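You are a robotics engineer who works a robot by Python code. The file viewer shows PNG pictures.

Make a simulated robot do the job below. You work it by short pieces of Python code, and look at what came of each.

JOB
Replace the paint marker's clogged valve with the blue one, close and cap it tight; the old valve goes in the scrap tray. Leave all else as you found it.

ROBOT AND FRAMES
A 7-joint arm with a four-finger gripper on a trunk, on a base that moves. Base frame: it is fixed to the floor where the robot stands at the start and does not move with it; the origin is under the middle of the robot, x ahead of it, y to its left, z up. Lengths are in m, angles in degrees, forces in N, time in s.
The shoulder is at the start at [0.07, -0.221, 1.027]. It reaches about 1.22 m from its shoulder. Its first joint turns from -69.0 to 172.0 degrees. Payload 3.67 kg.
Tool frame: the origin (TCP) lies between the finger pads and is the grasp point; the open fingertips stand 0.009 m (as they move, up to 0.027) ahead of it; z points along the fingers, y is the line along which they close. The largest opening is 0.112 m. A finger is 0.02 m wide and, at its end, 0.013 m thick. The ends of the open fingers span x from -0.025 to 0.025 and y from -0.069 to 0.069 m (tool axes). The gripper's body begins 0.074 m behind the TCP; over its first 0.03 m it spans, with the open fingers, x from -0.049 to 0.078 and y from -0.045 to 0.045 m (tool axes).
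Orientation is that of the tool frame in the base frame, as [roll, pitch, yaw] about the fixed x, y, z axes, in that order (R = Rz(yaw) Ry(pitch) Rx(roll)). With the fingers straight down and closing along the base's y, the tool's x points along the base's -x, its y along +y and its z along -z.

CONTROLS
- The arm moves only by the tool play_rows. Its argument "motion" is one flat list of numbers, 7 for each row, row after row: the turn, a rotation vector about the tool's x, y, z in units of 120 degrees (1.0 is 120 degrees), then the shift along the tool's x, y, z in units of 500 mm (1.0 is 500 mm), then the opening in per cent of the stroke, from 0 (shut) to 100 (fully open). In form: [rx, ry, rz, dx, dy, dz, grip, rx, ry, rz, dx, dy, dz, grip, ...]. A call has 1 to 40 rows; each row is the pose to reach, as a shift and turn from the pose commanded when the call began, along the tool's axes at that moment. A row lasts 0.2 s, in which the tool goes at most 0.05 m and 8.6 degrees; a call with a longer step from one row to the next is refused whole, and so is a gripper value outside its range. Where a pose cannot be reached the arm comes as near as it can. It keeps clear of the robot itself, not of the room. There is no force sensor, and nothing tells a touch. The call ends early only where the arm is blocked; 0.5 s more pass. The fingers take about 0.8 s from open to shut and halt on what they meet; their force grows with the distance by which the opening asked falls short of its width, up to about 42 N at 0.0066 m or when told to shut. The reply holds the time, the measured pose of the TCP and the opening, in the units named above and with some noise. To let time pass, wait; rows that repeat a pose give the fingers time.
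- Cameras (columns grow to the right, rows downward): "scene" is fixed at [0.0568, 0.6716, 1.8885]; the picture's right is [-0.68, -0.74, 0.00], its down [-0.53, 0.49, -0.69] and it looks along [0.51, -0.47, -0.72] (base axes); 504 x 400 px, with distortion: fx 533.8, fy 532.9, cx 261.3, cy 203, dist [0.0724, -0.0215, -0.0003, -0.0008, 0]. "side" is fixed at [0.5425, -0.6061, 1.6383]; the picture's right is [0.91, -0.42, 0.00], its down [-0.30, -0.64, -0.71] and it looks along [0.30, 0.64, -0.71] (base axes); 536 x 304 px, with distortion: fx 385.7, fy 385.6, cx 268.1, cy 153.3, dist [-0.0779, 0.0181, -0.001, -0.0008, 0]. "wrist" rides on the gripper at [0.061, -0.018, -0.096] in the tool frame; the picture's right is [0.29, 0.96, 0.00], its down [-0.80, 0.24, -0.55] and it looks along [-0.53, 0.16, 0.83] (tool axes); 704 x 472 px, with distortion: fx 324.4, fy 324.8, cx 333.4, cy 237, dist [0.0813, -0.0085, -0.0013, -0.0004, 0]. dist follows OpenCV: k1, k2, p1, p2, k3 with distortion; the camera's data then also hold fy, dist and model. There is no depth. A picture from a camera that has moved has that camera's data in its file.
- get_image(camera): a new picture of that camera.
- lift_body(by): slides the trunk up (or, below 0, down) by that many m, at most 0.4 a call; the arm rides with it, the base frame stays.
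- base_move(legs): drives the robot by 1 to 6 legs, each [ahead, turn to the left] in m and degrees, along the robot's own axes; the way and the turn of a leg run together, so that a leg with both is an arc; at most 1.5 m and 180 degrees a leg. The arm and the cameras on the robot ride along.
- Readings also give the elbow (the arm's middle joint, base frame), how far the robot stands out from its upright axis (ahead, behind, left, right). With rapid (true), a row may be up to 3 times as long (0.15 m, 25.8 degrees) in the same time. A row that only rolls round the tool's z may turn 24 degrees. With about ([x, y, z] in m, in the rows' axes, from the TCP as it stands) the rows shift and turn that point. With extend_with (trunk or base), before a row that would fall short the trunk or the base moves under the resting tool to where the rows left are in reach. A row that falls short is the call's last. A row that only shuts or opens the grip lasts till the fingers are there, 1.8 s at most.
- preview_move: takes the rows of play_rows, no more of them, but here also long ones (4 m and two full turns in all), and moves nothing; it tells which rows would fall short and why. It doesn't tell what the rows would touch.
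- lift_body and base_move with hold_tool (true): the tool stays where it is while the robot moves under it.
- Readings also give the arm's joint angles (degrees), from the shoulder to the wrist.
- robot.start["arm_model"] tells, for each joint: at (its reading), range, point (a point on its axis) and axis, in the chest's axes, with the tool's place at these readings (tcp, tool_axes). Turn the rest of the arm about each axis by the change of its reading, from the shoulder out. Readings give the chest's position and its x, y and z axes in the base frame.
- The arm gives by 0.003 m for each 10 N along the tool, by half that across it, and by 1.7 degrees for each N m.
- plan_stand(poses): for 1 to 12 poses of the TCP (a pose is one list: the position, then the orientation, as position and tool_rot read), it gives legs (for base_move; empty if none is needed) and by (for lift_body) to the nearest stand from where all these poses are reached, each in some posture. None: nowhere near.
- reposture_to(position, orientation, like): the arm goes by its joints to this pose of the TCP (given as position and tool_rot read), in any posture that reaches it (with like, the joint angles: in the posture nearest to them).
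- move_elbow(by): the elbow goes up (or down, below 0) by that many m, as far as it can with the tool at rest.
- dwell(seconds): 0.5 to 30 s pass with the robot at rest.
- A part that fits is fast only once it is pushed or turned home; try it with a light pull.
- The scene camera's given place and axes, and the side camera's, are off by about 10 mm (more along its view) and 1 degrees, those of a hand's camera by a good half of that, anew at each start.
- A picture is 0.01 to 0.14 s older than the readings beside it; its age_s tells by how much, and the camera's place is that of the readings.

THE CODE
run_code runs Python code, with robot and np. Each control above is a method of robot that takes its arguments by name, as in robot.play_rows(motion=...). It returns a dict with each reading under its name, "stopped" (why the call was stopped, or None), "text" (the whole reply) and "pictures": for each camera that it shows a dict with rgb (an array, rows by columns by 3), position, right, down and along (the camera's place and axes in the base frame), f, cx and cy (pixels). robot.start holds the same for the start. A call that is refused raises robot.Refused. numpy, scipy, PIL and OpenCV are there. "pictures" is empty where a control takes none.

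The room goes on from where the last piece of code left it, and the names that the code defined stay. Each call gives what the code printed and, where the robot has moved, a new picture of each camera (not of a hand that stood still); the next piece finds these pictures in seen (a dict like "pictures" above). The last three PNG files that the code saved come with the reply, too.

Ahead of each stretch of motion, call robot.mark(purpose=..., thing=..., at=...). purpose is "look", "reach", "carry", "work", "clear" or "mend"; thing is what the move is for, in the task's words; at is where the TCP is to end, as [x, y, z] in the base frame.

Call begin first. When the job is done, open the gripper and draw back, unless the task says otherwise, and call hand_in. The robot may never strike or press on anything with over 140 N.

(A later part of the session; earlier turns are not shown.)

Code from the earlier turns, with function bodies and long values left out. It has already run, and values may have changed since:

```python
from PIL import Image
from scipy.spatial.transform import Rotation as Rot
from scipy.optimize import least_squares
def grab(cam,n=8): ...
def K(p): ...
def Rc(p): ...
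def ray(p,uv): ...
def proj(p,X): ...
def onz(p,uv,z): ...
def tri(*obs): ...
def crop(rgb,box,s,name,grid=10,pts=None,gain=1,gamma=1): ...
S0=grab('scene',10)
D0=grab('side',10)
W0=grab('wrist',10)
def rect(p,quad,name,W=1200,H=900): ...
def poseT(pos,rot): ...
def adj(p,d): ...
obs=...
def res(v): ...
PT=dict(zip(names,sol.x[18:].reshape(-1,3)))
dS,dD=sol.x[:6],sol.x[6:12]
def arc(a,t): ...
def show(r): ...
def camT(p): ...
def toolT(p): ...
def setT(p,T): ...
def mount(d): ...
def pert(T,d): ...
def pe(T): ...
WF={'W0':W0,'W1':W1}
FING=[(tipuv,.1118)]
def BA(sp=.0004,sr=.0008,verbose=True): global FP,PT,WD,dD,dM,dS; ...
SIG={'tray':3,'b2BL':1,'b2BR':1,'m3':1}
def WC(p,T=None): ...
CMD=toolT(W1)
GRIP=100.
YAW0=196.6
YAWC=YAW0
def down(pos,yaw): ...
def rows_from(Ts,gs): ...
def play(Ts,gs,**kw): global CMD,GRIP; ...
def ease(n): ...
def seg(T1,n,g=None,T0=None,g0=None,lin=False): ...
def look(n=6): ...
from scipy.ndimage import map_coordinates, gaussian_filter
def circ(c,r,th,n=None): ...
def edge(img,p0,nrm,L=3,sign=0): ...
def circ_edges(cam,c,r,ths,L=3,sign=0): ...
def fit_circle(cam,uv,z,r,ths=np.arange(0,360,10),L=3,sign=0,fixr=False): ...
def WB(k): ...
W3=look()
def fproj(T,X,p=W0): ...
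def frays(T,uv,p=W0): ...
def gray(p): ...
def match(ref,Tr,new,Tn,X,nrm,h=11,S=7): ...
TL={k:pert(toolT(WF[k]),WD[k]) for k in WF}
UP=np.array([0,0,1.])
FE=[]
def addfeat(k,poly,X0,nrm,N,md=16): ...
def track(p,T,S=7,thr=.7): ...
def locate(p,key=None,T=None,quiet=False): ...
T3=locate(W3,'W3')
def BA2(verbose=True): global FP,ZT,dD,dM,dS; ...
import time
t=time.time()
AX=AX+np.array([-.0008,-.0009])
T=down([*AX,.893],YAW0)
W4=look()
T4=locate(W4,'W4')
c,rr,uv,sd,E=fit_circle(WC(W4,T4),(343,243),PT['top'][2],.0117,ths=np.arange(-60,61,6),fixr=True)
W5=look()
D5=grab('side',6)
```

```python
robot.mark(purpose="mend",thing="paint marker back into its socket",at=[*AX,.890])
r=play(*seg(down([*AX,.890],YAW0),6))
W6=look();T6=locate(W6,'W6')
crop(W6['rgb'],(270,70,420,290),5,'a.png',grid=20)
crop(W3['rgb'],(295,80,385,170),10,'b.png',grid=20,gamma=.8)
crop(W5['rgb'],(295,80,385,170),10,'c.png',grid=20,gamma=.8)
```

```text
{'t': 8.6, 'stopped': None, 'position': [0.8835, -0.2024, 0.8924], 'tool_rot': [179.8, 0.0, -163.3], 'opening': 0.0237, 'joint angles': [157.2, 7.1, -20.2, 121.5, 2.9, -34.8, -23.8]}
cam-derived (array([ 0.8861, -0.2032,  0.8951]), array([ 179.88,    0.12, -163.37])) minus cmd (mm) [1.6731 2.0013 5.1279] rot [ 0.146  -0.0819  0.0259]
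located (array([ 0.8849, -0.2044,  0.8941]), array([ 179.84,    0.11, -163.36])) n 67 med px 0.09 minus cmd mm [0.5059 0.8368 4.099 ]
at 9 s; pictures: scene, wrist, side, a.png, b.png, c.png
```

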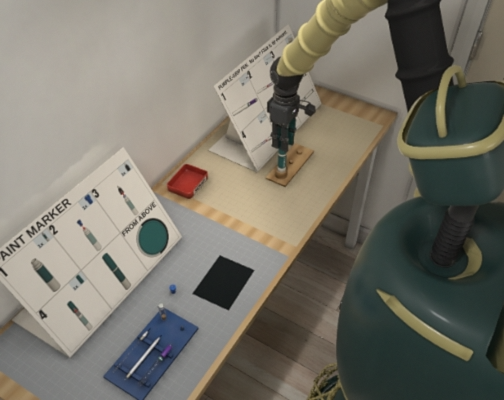

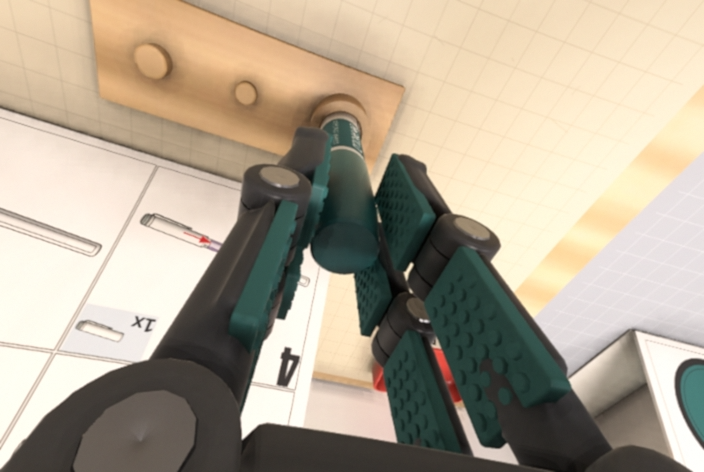

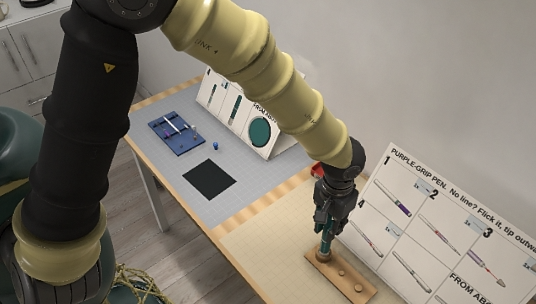

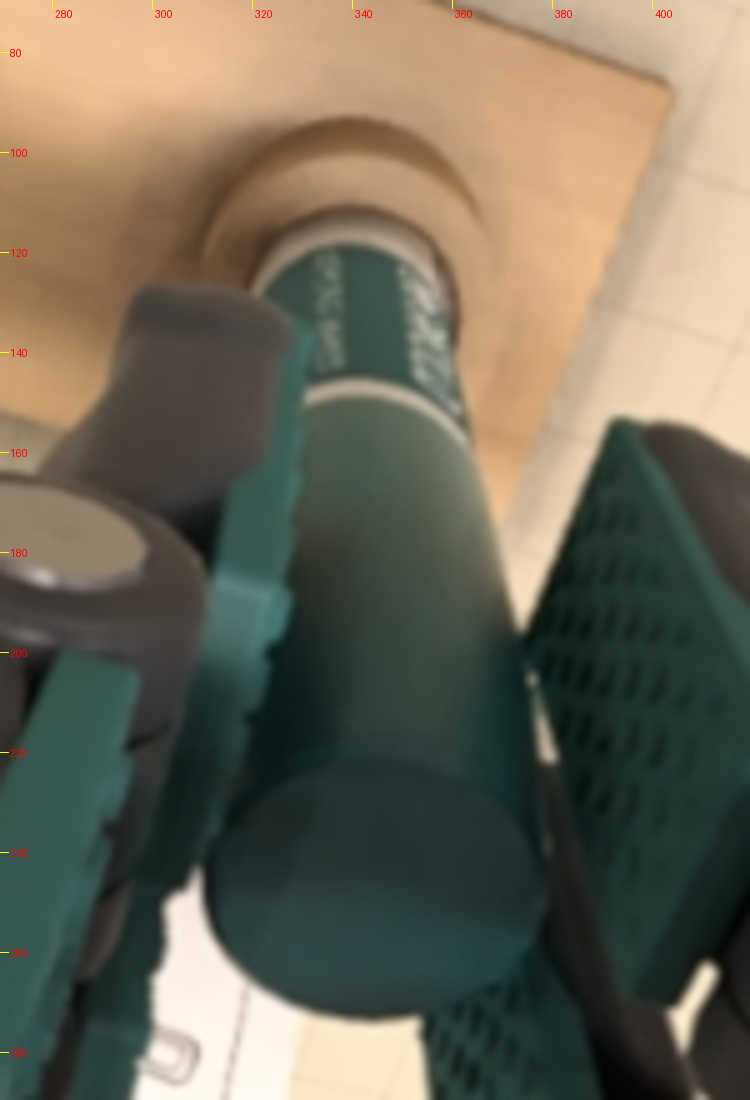

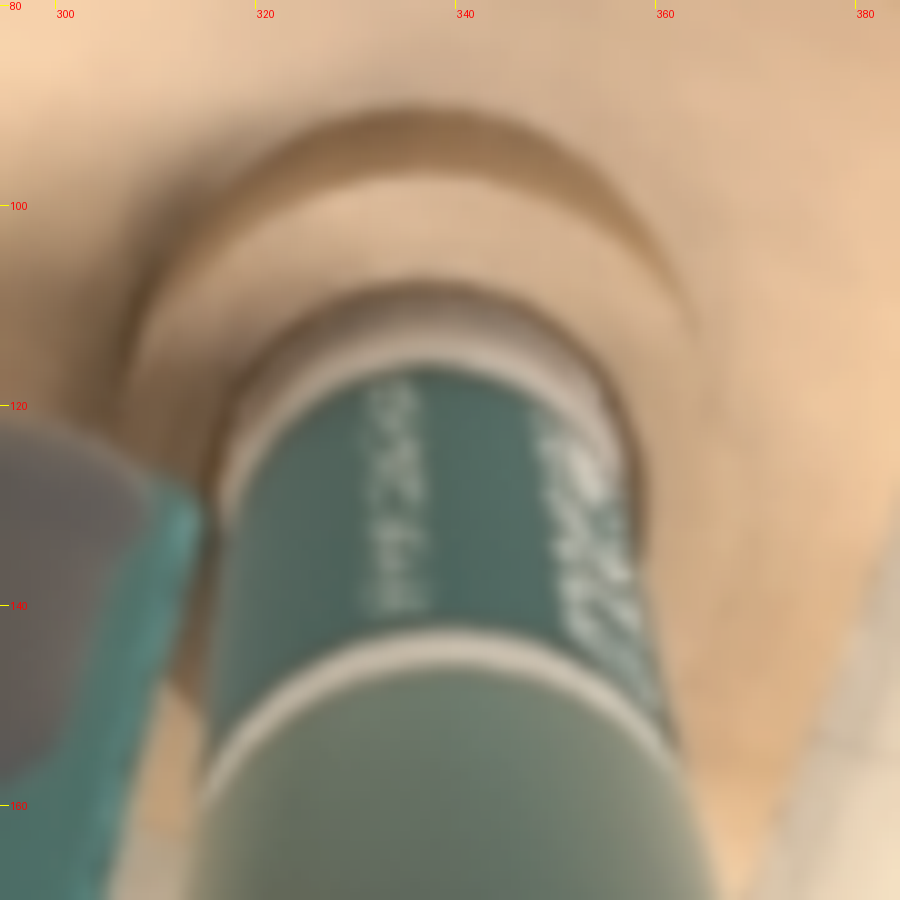

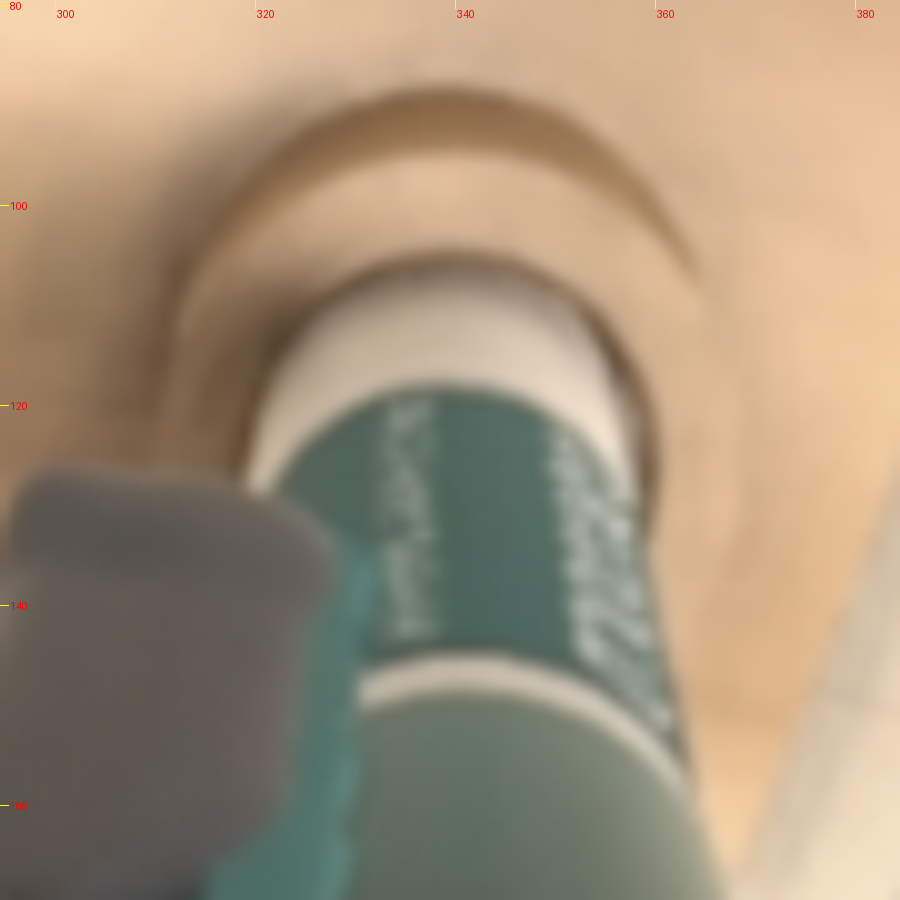

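```python
def roll(dyaw,dz=0,step=16,g=None,dxy=(0,0)):
    global YAWC
    n=max(2,int(np.ceil(abs(dyaw)/step)));p0=CMD[:3,3].copy();Ts=[]
    for i in range(1,n+1): Ts.append(down(p0+np.array([dxy[0],dxy[1],dz])*i/n,YAWC+dyaw*i/n))
    YAWC+=dyaw
    return Ts,[GRIP if g is None else g]*n
robot.mark(purpose="work",thing="paint marker's cap",at=[*AX,.890])
r=play(*roll(48,step=12))
W7=look();T7=locate(W7,'W7')
crop(W7['rgb'],(270,70,420,290),5,'a.png',grid=20)
```

```text
{'t': 9.9, 'stopped': None, 'position': [0.8847, -0.203, 0.8937], 'tool_rot': [179.7, -0.1, -115.5], 'opening': 0.0237, 'joint angles': [160.0, 16.5, -14.4, 121.3, -16.9, -36.3, -53.6]}
cam-derived (array([ 0.8845, -0.2038,  0.895 ]), array([ 179.78,   -0.07, -115.35])) minus cmd (mm) [0.0591 1.3714 4.9557] rot [0.0288 0.2323 0.0456]
located (array([ 0.8856, -0.2042,  0.8948]), array([ 179.93,   -0.09, -115.48])) n 16 med px 0.1 minus cmd mm [1.182  0.9786 4.8183]
at 10 s; pictures: scene, wrist, side, a.png
```

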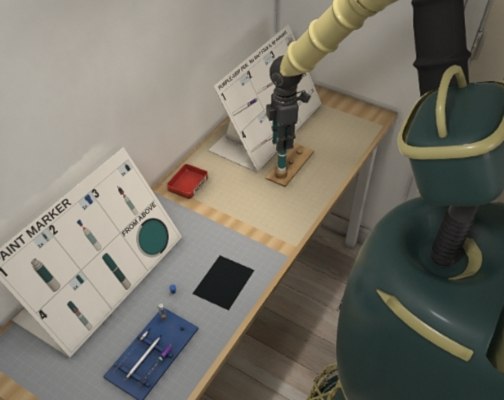

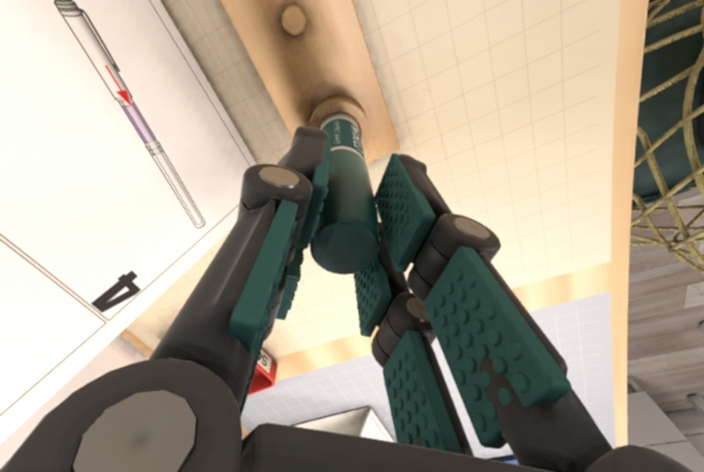

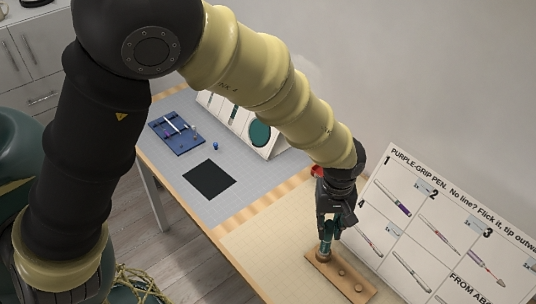

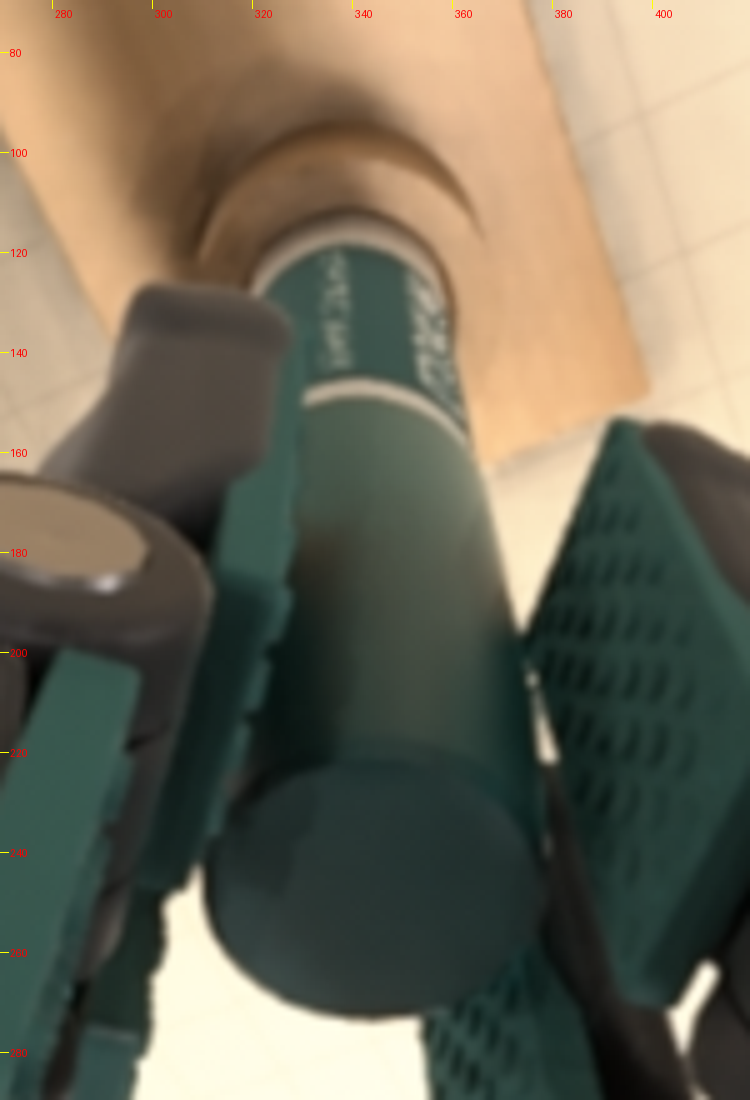

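```python
robot.mark(purpose="mend",thing="paint marker, lifted clear to press it home in its socket",at=[*AX,.935])
Ts,gs=seg(down([*AX,.935],YAW0),9);YAWC=YAW0
r=play(Ts,gs)
W8=look();T8=locate(W8,'W8')
crop(W8['rgb'],(290,70,390,180),9,'a.png',grid=20,gamma=.8)
D8=grab('side',8);crop(D8['rgb'],(300,215,350,275),16,'b.png')
S8=grab('scene',8);crop(S8['rgb'],(258,130,308,190),16,'c.png')
```

```text
{'t': 11.9, 'stopped': None, 'position': [0.884, -0.2047, 0.9351], 'tool_rot': [-180.0, -0.2, -163.4], 'opening': 0.0237, 'joint angles': [160.7, 5.6, -20.8, 120.3, 2.7, -40.0, -23.5]}
cam-derived (array([ 0.8854, -0.2054,  0.9368]), array([-179.98,   -0.21, -163.32])) minus cmd (mm) [ 0.9708 -0.2318  1.8276] rot [-0.0835  0.1981  0.0809]
located (array([ 0.885 , -0.2054,  0.9369]), array([ 179.99,   -0.09, -163.44])) n 78 med px 0.08 minus cmd mm [ 0.6259 -0.1536  1.9144]
at 12 s; pictures: scene, wrist, side, a.png, b.png, c.png
```

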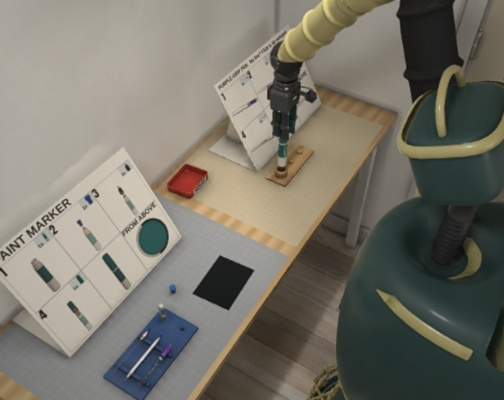

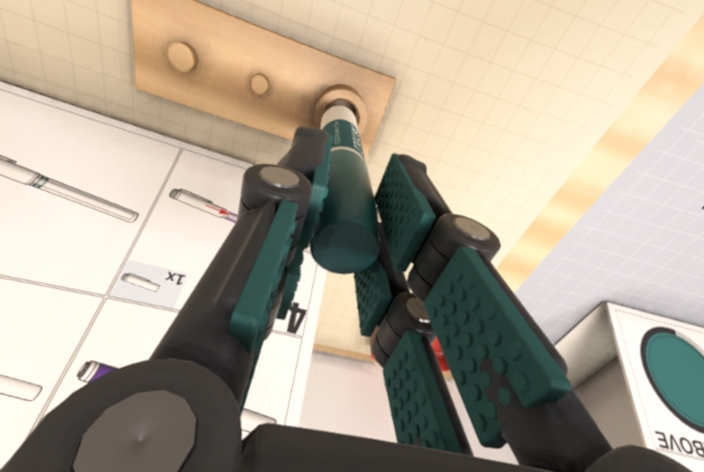

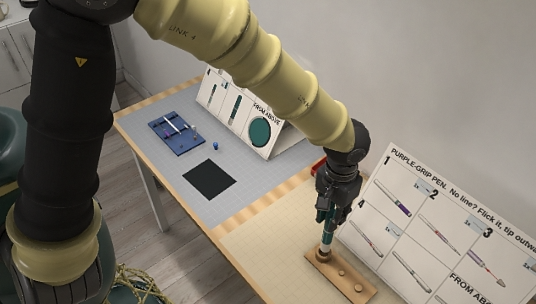

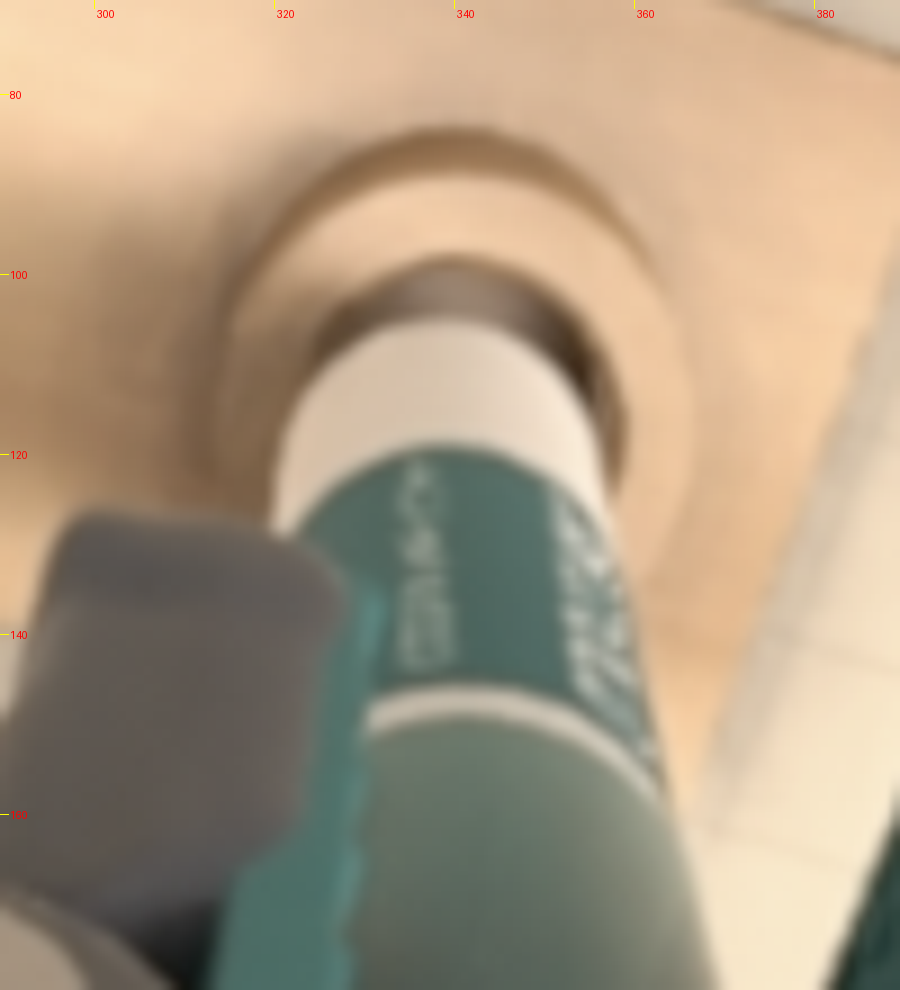

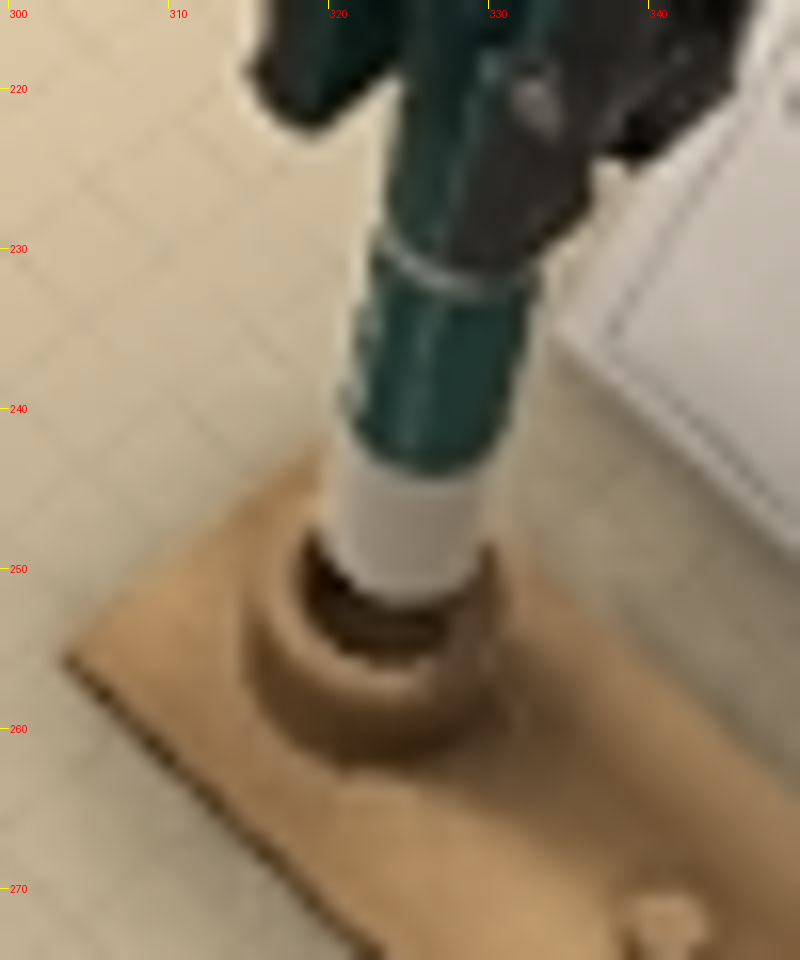

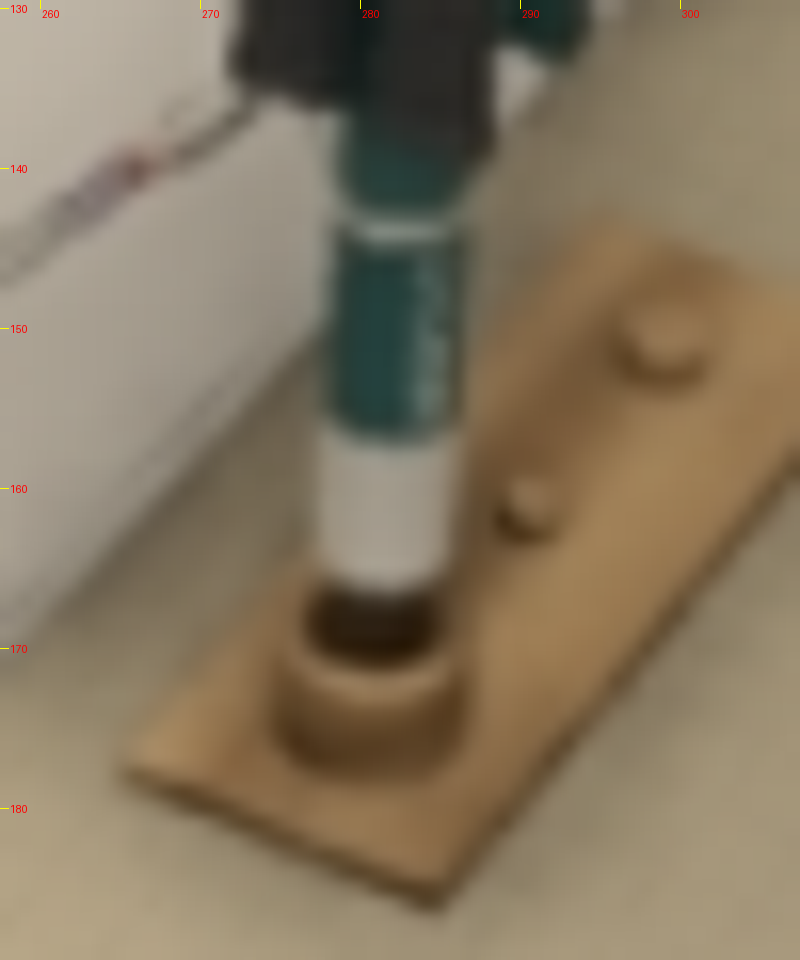

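```python
def yawof(T): return np.degrees(np.arctan2(T[1,0],T[0,0]))
def facing(T,c):
    o=(T@mount(dM))[:3,3];return np.degrees(np.arctan2(o[1]-c[1],o[0]-c[0]))
def multi_circle(keys,c,r,half=70,sign=0,L=2.5,fixz=False,fixr=False,off=0):
    c=np.array(c,float)
    for it in range(3):
        Es={}
        for k in keys:
            a=facing(TL[k],c)+off;Es[k]=circ_edges(WC(WF[k],TL[k]),c,r,np.arange(a-half,a+half+1,5),L,sign)
        c0=c.copy();r0=r
        def res(v):
            out=[]
            for k in keys:
                T=TL[k]@mount(dM);d=frays(T,Es[k]);Q=T[:3,3]+d*((v[2]-T[2,3])/d[:,2])[:,None]
                out.append(np.linalg.norm(Q[:,:2]-v[:2],axis=1)-v[3])
            return np.r_[np.concatenate(out),(v[2]-c0[2])*(100 if fixz else .01),(v[3]-r0)*(100 if fixr else 0)]
        s=least_squares(res,np.r_[c,r],loss='soft_l1',f_scale=.0002,x_scale=.001);c=s.x[:3];r=s.x[3]
    return c,r,np.std(s.fun),Es
ks=['W2','W3','W5','W6','W7','W8']
c,r_,sd,Es=multi_circle(ks,[.8853,-.2027,.769],.0205,half=55,sign=-1);print('outer',c,r_,sd)
c2,r2,sd,Es2=multi_circle(ks,c,.0143,half=70,sign=1);print('inner',c2,r2,sd)
for k in ('W8',):
    print(multi_circle([k],c2,r2,half=85,sign=1,fixz=True)[:3])
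b=(T8@[0,0,.1484,1])[:3];print('foot pred',b)
cb,rb,sd,Eb=multi_circle(['W8'],b,.0125,half=80,sign=-1,fixz=True);print('foot',cb,rb,sd,np.linalg.inv(T8)@[*cb,1])
crop(W8['rgb'],(290,70,390,180),9,'a.png',grid=20,gamma=.8,pts=np.vstack([Es['W8'],Es2['W8'],Eb['W8']]))
```

```text
outer [ 0.8871 -0.2024  0.7666] 0.021075813105746008 0.0002704678265342161
inner [ 0.8857 -0.2031  0.7717] 0.014762113633914865 0.00023690291527894242
(array([ 0.886 , -0.2031,  0.7717]), np.float64(0.01471751491975619), np.float64(0.00038476729934508593))
foot pred [ 0.8848 -0.2054  0.7885]
foot [ 0.8861 -0.2046  0.7885] 0.012850305806396376 4.751546226739003e-05 [-0.0015  0.0004  0.1484  1.    ]
at 12 s; pictures: a.png
```

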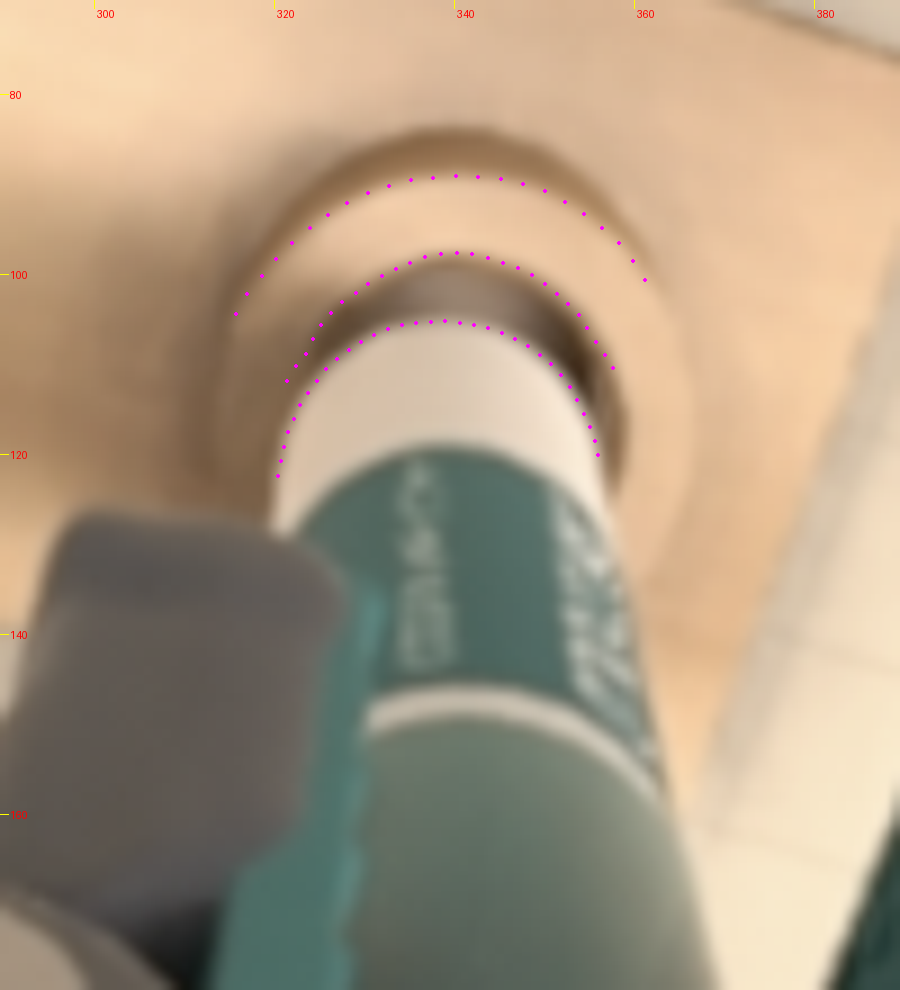

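```python
AX=AX+np.array([0,.0009])
robot.mark(purpose="work",thing="paint marker, pressed home in its socket",at=[*AX,.893])
Ts,gs=seg(down([*AX,.885],YAW0),12)
r=play(Ts,gs)
W9=look();T9=locate(W9,'W9')
crop(W9['rgb'],(290,70,390,180),9,'a.png',grid=20,gamma=.8)
```

```text
{'t': 14.4, 'stopped': None, 'position': [0.8837, -0.2022, 0.8931], 'tool_rot': [-179.9, -0.1, -163.3], 'opening': 0.0237, 'joint angles': [157.0, 6.9, -20.1, 121.3, 2.7, -34.9, -23.5]}
cam-derived (array([ 0.8838, -0.2053,  0.8943]), array([-179.88,   -0.1 , -163.33])) minus cmd (mm) [-0.5992 -1.0411  9.3147] rot [-0.1437  0.0643  0.0715]
located (array([ 0.885 , -0.2038,  0.894 ]), array([-179.88,   -0.11, -163.3 ])) n 68 med px 0.08 minus cmd mm [0.5949 0.4873 9.0078]
at 14 s; pictures: scene, wrist, side, a.png
```

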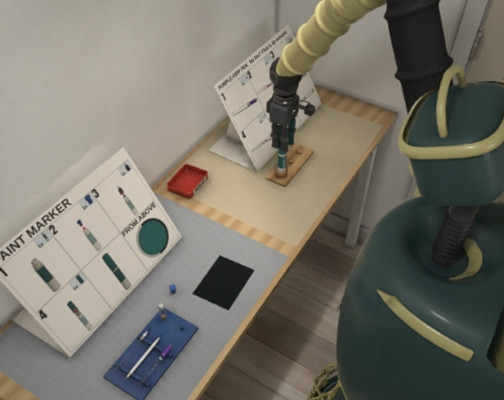

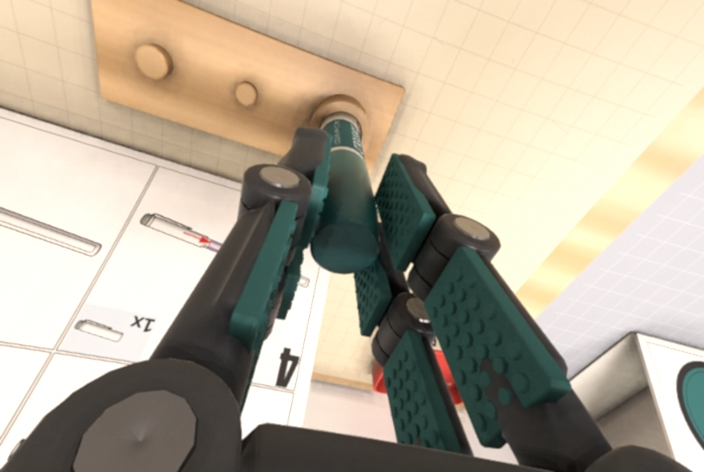

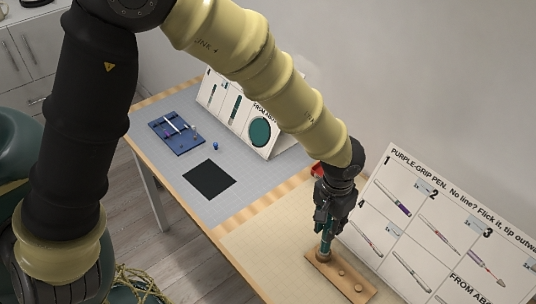

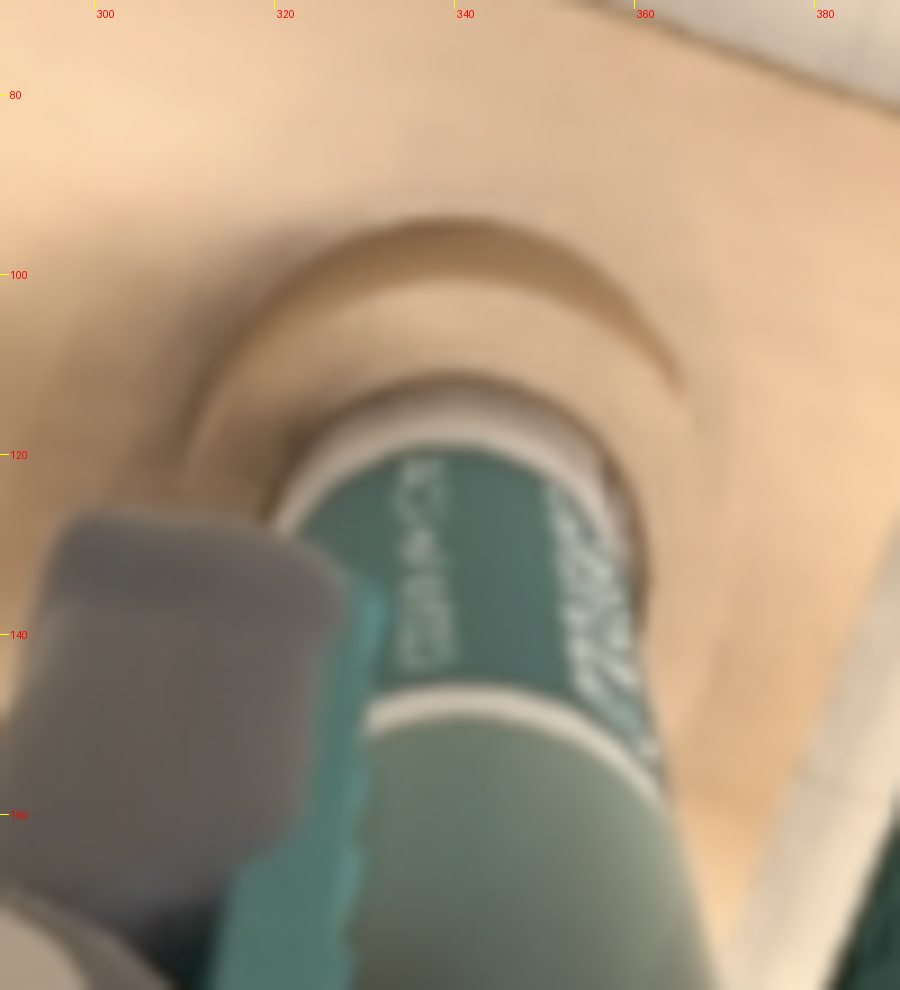

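```python
robot.mark(purpose="work",thing="paint marker's cap",at=[*AX,.893])
r=play(*roll(40,step=10))
W10=look();T10=locate(W10,'W10')
crop(W10['rgb'],(290,70,390,180),9,'a.png',grid=20,gamma=.8)
```

```text
{'t': 15.6, 'stopped': None, 'position': [0.8841, -0.2021, 0.893], 'tool_rot': [-180.0, -0.1, -123.6], 'opening': 0.0237, 'joint angles': [159.5, 14.7, -15.3, 121.4, -13.7, -35.6, -48.1]}
cam-derived (array([ 0.8854, -0.2028,  0.8945]), array([-179.85,   -0.02, -123.67])) minus cmd (mm) [0.9534 1.5099 9.4913] rot [-0.1009 -0.1131 -0.2723]
located (array([ 0.8854, -0.2038,  0.8941]), array([-179.88,   -0.07, -123.66])) n 29 med px 0.07 minus cmd mm [1.0355 0.5063 9.1108]
at 16 s; pictures: scene, wrist, side, a.png
```

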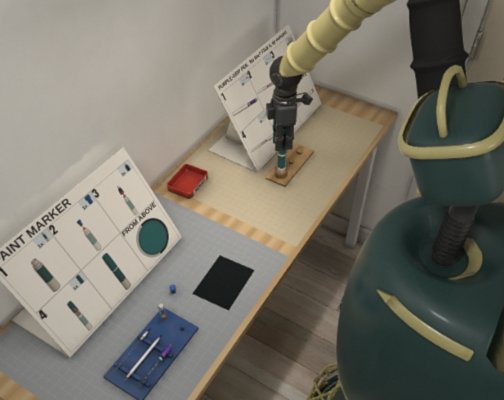

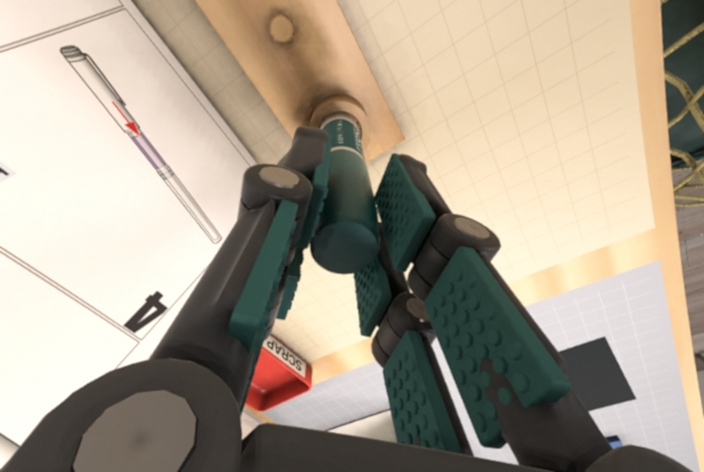

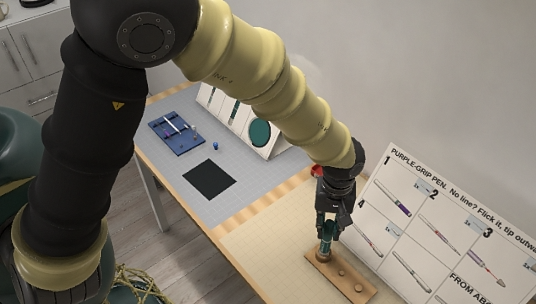

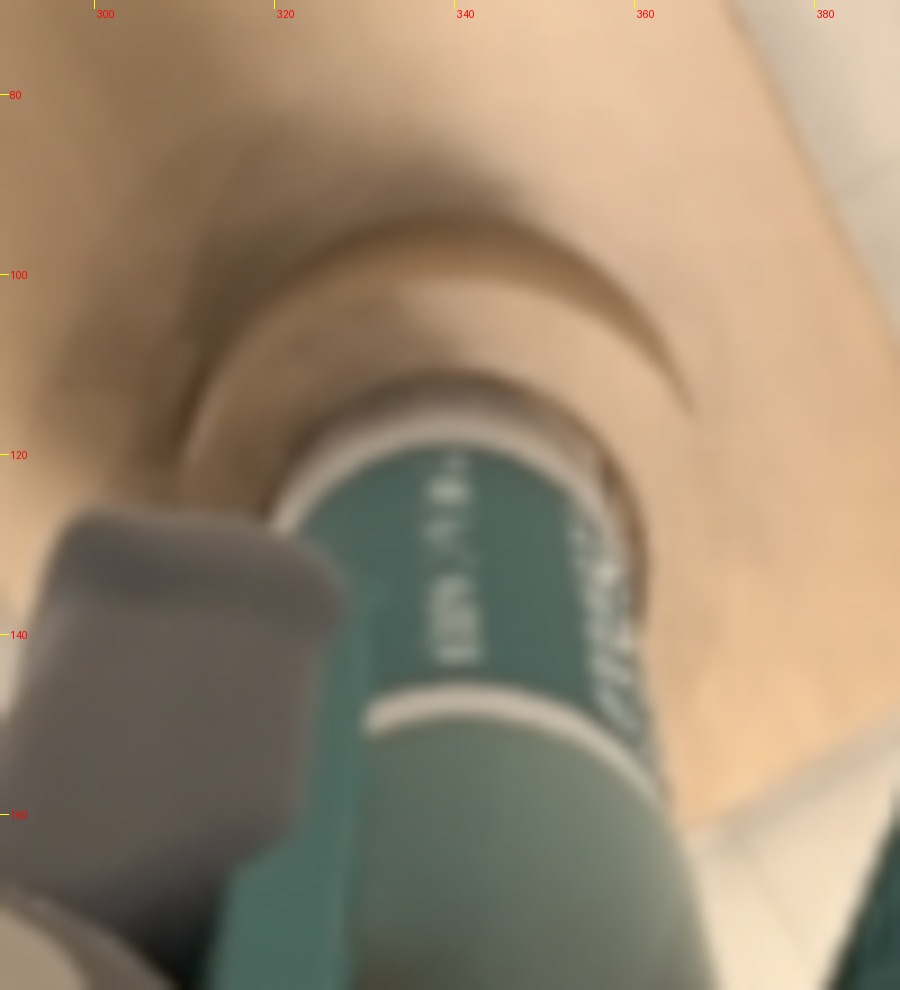

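```python
Mt=mount(dM)
def unwrap(p,r=.0129,zs=np.arange(.045,.125,.00025),ths=np.arange(-95,60,1.),ax=((-.0002,.0002),(-.0012,.0004))):
    Z,TH=np.meshgrid(zs,np.radians(ths),indexing='ij');a=(Z+.004)/.152
    X=np.c_[(ax[0][0]*(1-a)+ax[1][0]*a+r*np.cos(TH)).ravel(),(ax[0][1]*(1-a)+ax[1][1]*a+r*np.sin(TH)).ravel(),Z.ravel()]
    u=fproj(Mt,X);return np.stack([map_coordinates(p['rgb'][...,k].astype(float),[u[:,1],u[:,0]],order=3).reshape(Z.shape) for k in range(3)],2),zs,ths
ims=[]
for k in('W4','W5','W6','W7','W8','W9','W10'):
    U,zs,ths=unwrap(WF[k]);ims.append(U)
    pr=U[:,(ths>-25)&(ths<-2),0].mean(1);g=np.gradient(pr)
    def pk(lo,hi,s):
        m=(zs>lo)&(zs<hi);w=np.maximum(s*g[m],0);w=np.maximum(w-.4*w.max(),0);return round(1000*(w@zs[m])/w.sum(),2)
    tp=U[(zs>.072)&(zs<.105)][:,:,0].mean(0);m=(ths>-45)&(ths<5);w=np.maximum(tp[m]-tp[m].min()-.4*np.ptp(tp[m]),0)
    print(k,'cap edge',pk(.05,.068,1),'label top',pk(.058,.075,-1),'label bottom',pk(.1,.122,1),'text angle',round(w@ths[m]/w.sum(),1))
Image.fromarray(np.clip(np.hstack(ims),0,255).astype(np.uint8)).resize((1550,460)).save('a.png')
ims=[]
for k in('W4','W6','W7','W8','W9','W10'):
    a=WF[k]['rgb'][215:280,305:385].astype(float);m=a[20:45,20:60].mean((0,1));ims.append(np.clip((a/m-1)*500+128,0,255))
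Image.fromarray(np.vstack([np.hstack(ims[:3]),np.hstack(ims[3:])]).astype(np.uint8)).resize((1440,780),Image.BICUBIC).save('b.png')
```

```text
W4 cap edge 56.26 label top 61.01 label bottom 112.23 text angle -28.9
W5 cap edge 56.19 label top 61.0 label bottom 111.9 text angle -28.8
W6 cap edge 55.94 label top 60.71 label bottom 110.96 text angle -27.9
W7 cap edge 55.91 label top 60.65 label bottom 110.79 text angle -24.6
W8 cap edge 55.62 label top 60.02 label bottom 109.54 text angle -25.9
W9 cap edge 55.61 label top 60.01 label bottom 109.71 text angle -25.9
W10 cap edge 55.68 label top 60.14 label bottom 110.08 text angle -18.4
at 16 s; pictures: a.png, b.png
```

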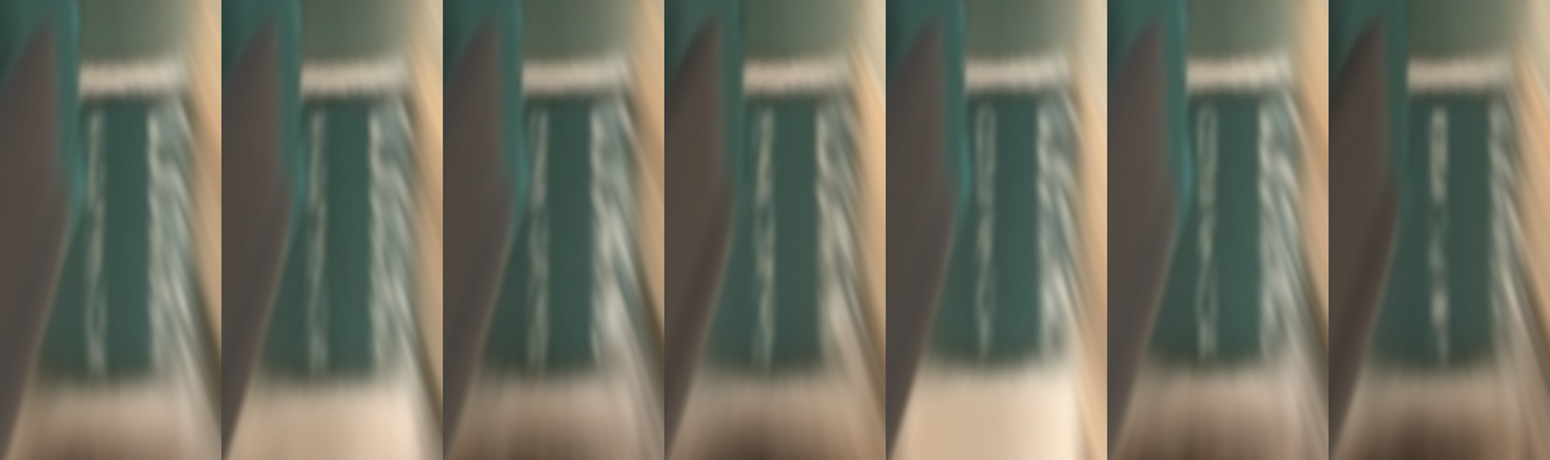

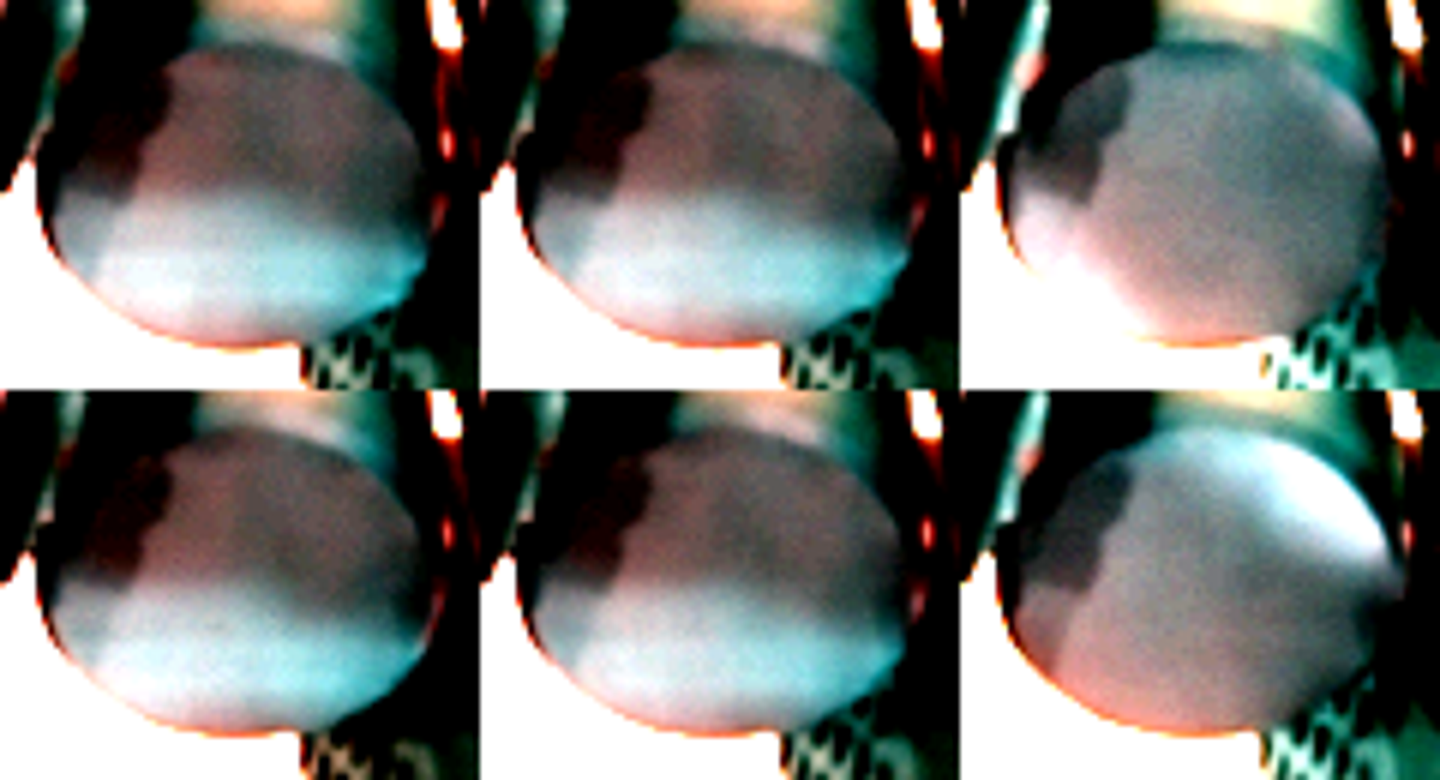

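```python
def label(p,name=''):
    U,zs,ths=unwrap(p)
    pr=U[:,(ths>-10)&(ths<8),0].mean(1);g=np.gradient(pr)
    def pk(lo,hi,s):
        m=(zs>lo)&(zs<hi);w=np.maximum(s*g[m],0);w=np.maximum(w-.4*w.max(),0);return round(1000*(w@zs[m])/max(w.sum(),1e-9),2)
    tp=U[(zs>.072)&(zs<.105)][:,:,0].mean(0);m=(ths>-45)&(ths<5);w=np.maximum(tp[m]-tp[m].min()-.4*np.ptp(tp[m]),0)
    print(name,'cap edge',pk(.05,.068,1),'label top',pk(.058,.075,-1),'label bottom',pk(.1,.122,1),'text angle',round(w@ths[m]/w.sum(),1))
robot.mark(purpose="work",thing="paint marker's cap, light pull",at=[*AX,.897])
r=play(*seg(down([*AX,.897],YAWC),5))
W11=look();T11=locate(W11,'W11')
label(W10);label(W11)
crop(W11['rgb'],(290,70,390,180),9,'a.png',grid=20,gamma=.8)
```

```text
{'t': 17.0, 'stopped': None, 'position': [0.8854, -0.2028, 0.8966], 'tool_rot': [180.0, -0.2, -123.4], 'opening': 0.0237, 'joint angles': [160.0, 14.7, -15.3, 121.3, -13.8, -36.2, -48.3]}
cam-derived (array([ 0.8861, -0.2036,  0.8974]), array([ 179.83,   -0.05, -123.53])) minus cmd (mm) [1.7325 0.7148 0.3657] rot [ 0.0543  0.1705 -0.1342]
located (array([ 0.8862, -0.2039,  0.8973]), array([ 179.84,   -0.14, -123.48])) n 29 med px 0.07 minus cmd mm [1.7683 0.3673 0.3159]
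 cap edge 55.39 label top 60.06 label bottom 109.63 text angle -18.4
 cap edge 55.37 label top 60.15 label bottom 109.28 text angle -18.5
at 17 s; pictures: scene, wrist, side, a.png
```

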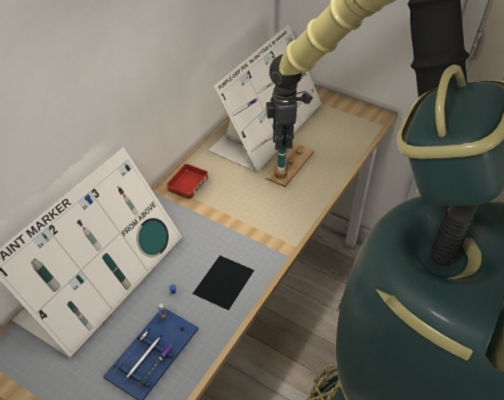

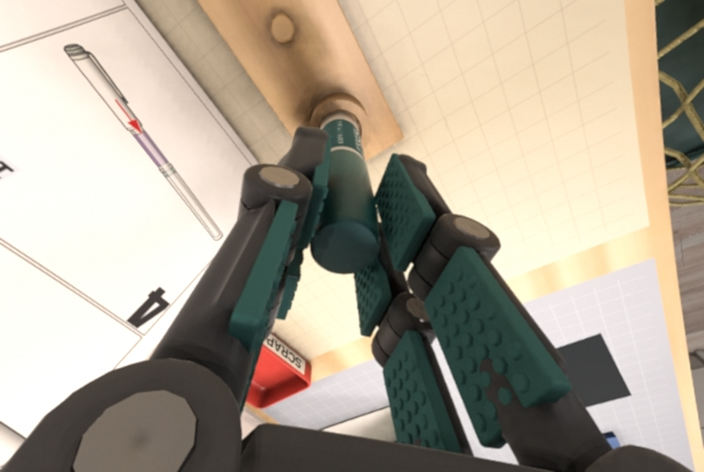

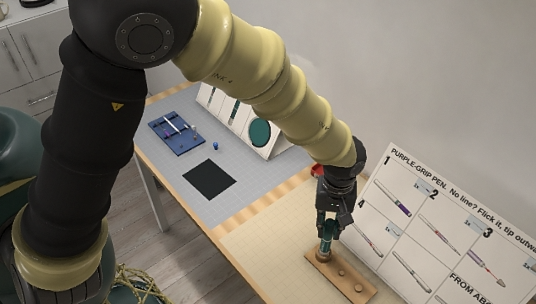

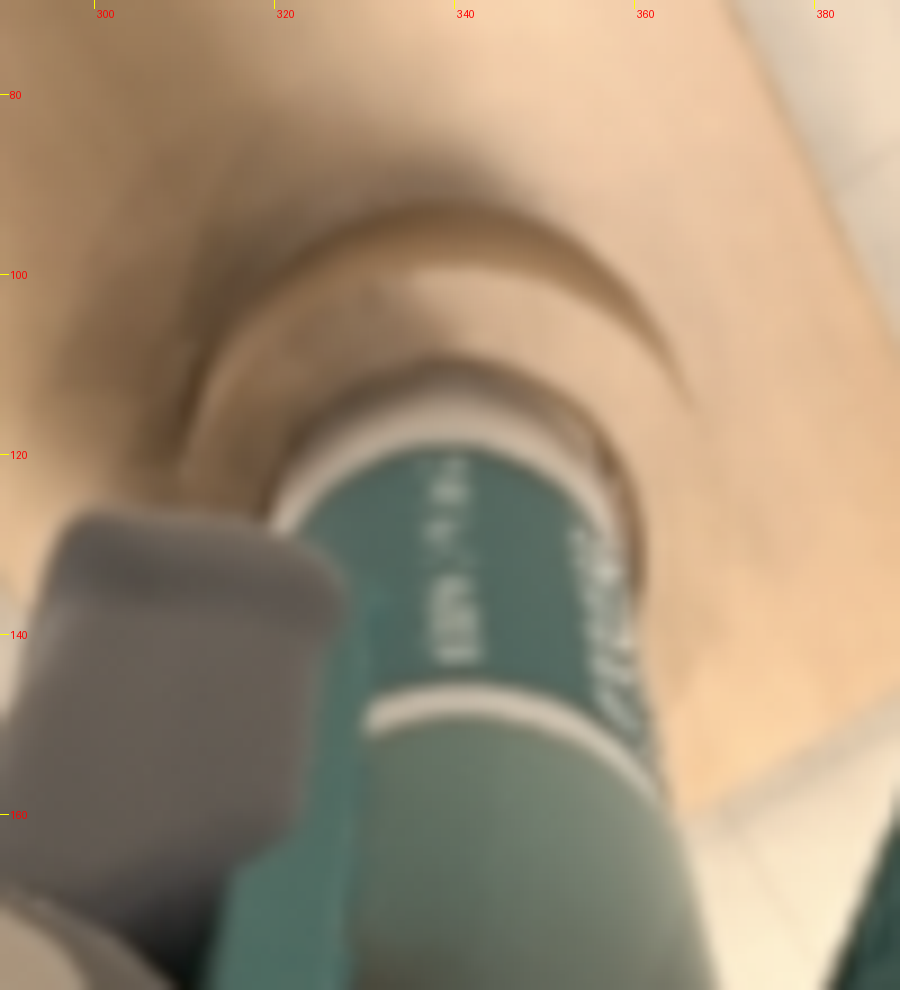

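```python
robot.mark(purpose="work",thing="paint marker's cap, unscrewed under pressure",at=[*AX,.893])
Ts,gs=seg(down([*AX,.882],YAWC),4);CM=CMD;CMD=Ts[-1];T2,g2=roll(64,step=4);CMD=CM
r=play(Ts+T2,gs+g2)
W12=look();T12=locate(W12,'W12')
label(W12)
crop(W12['rgb'],(290,70,390,180),9,'a.png',grid=20,gamma=.8)
```

```text
{'t': 21.4, 'stopped': None, 'position': [0.8848, -0.2021, 0.8928], 'tool_rot': [-179.8, 0.0, -59.6], 'opening': 0.0237, 'joint angles': [162.4, 28.5, -7.2, 121.4, -37.9, -42.1, -90.6]}
cam-derived (array([ 0.8863, -0.2029,  0.8938]), array([-179.73,   -0.04,  -59.6 ])) minus cmd (mm) [ 1.8994  1.4249 11.832 ] rot [ 0.0996 -0.2526 -0.2007]
located (array([ 0.8864, -0.2035,  0.8936]), array([-179.86,    0.03,  -59.49])) n 5 med px 0.18 minus cmd mm [ 2.0455  0.8155 11.5565]
 cap edge 55.86 label top 60.58 label bottom 111.69 text angle -20.5
at 21 s; pictures: scene, wrist, side, a.png
```

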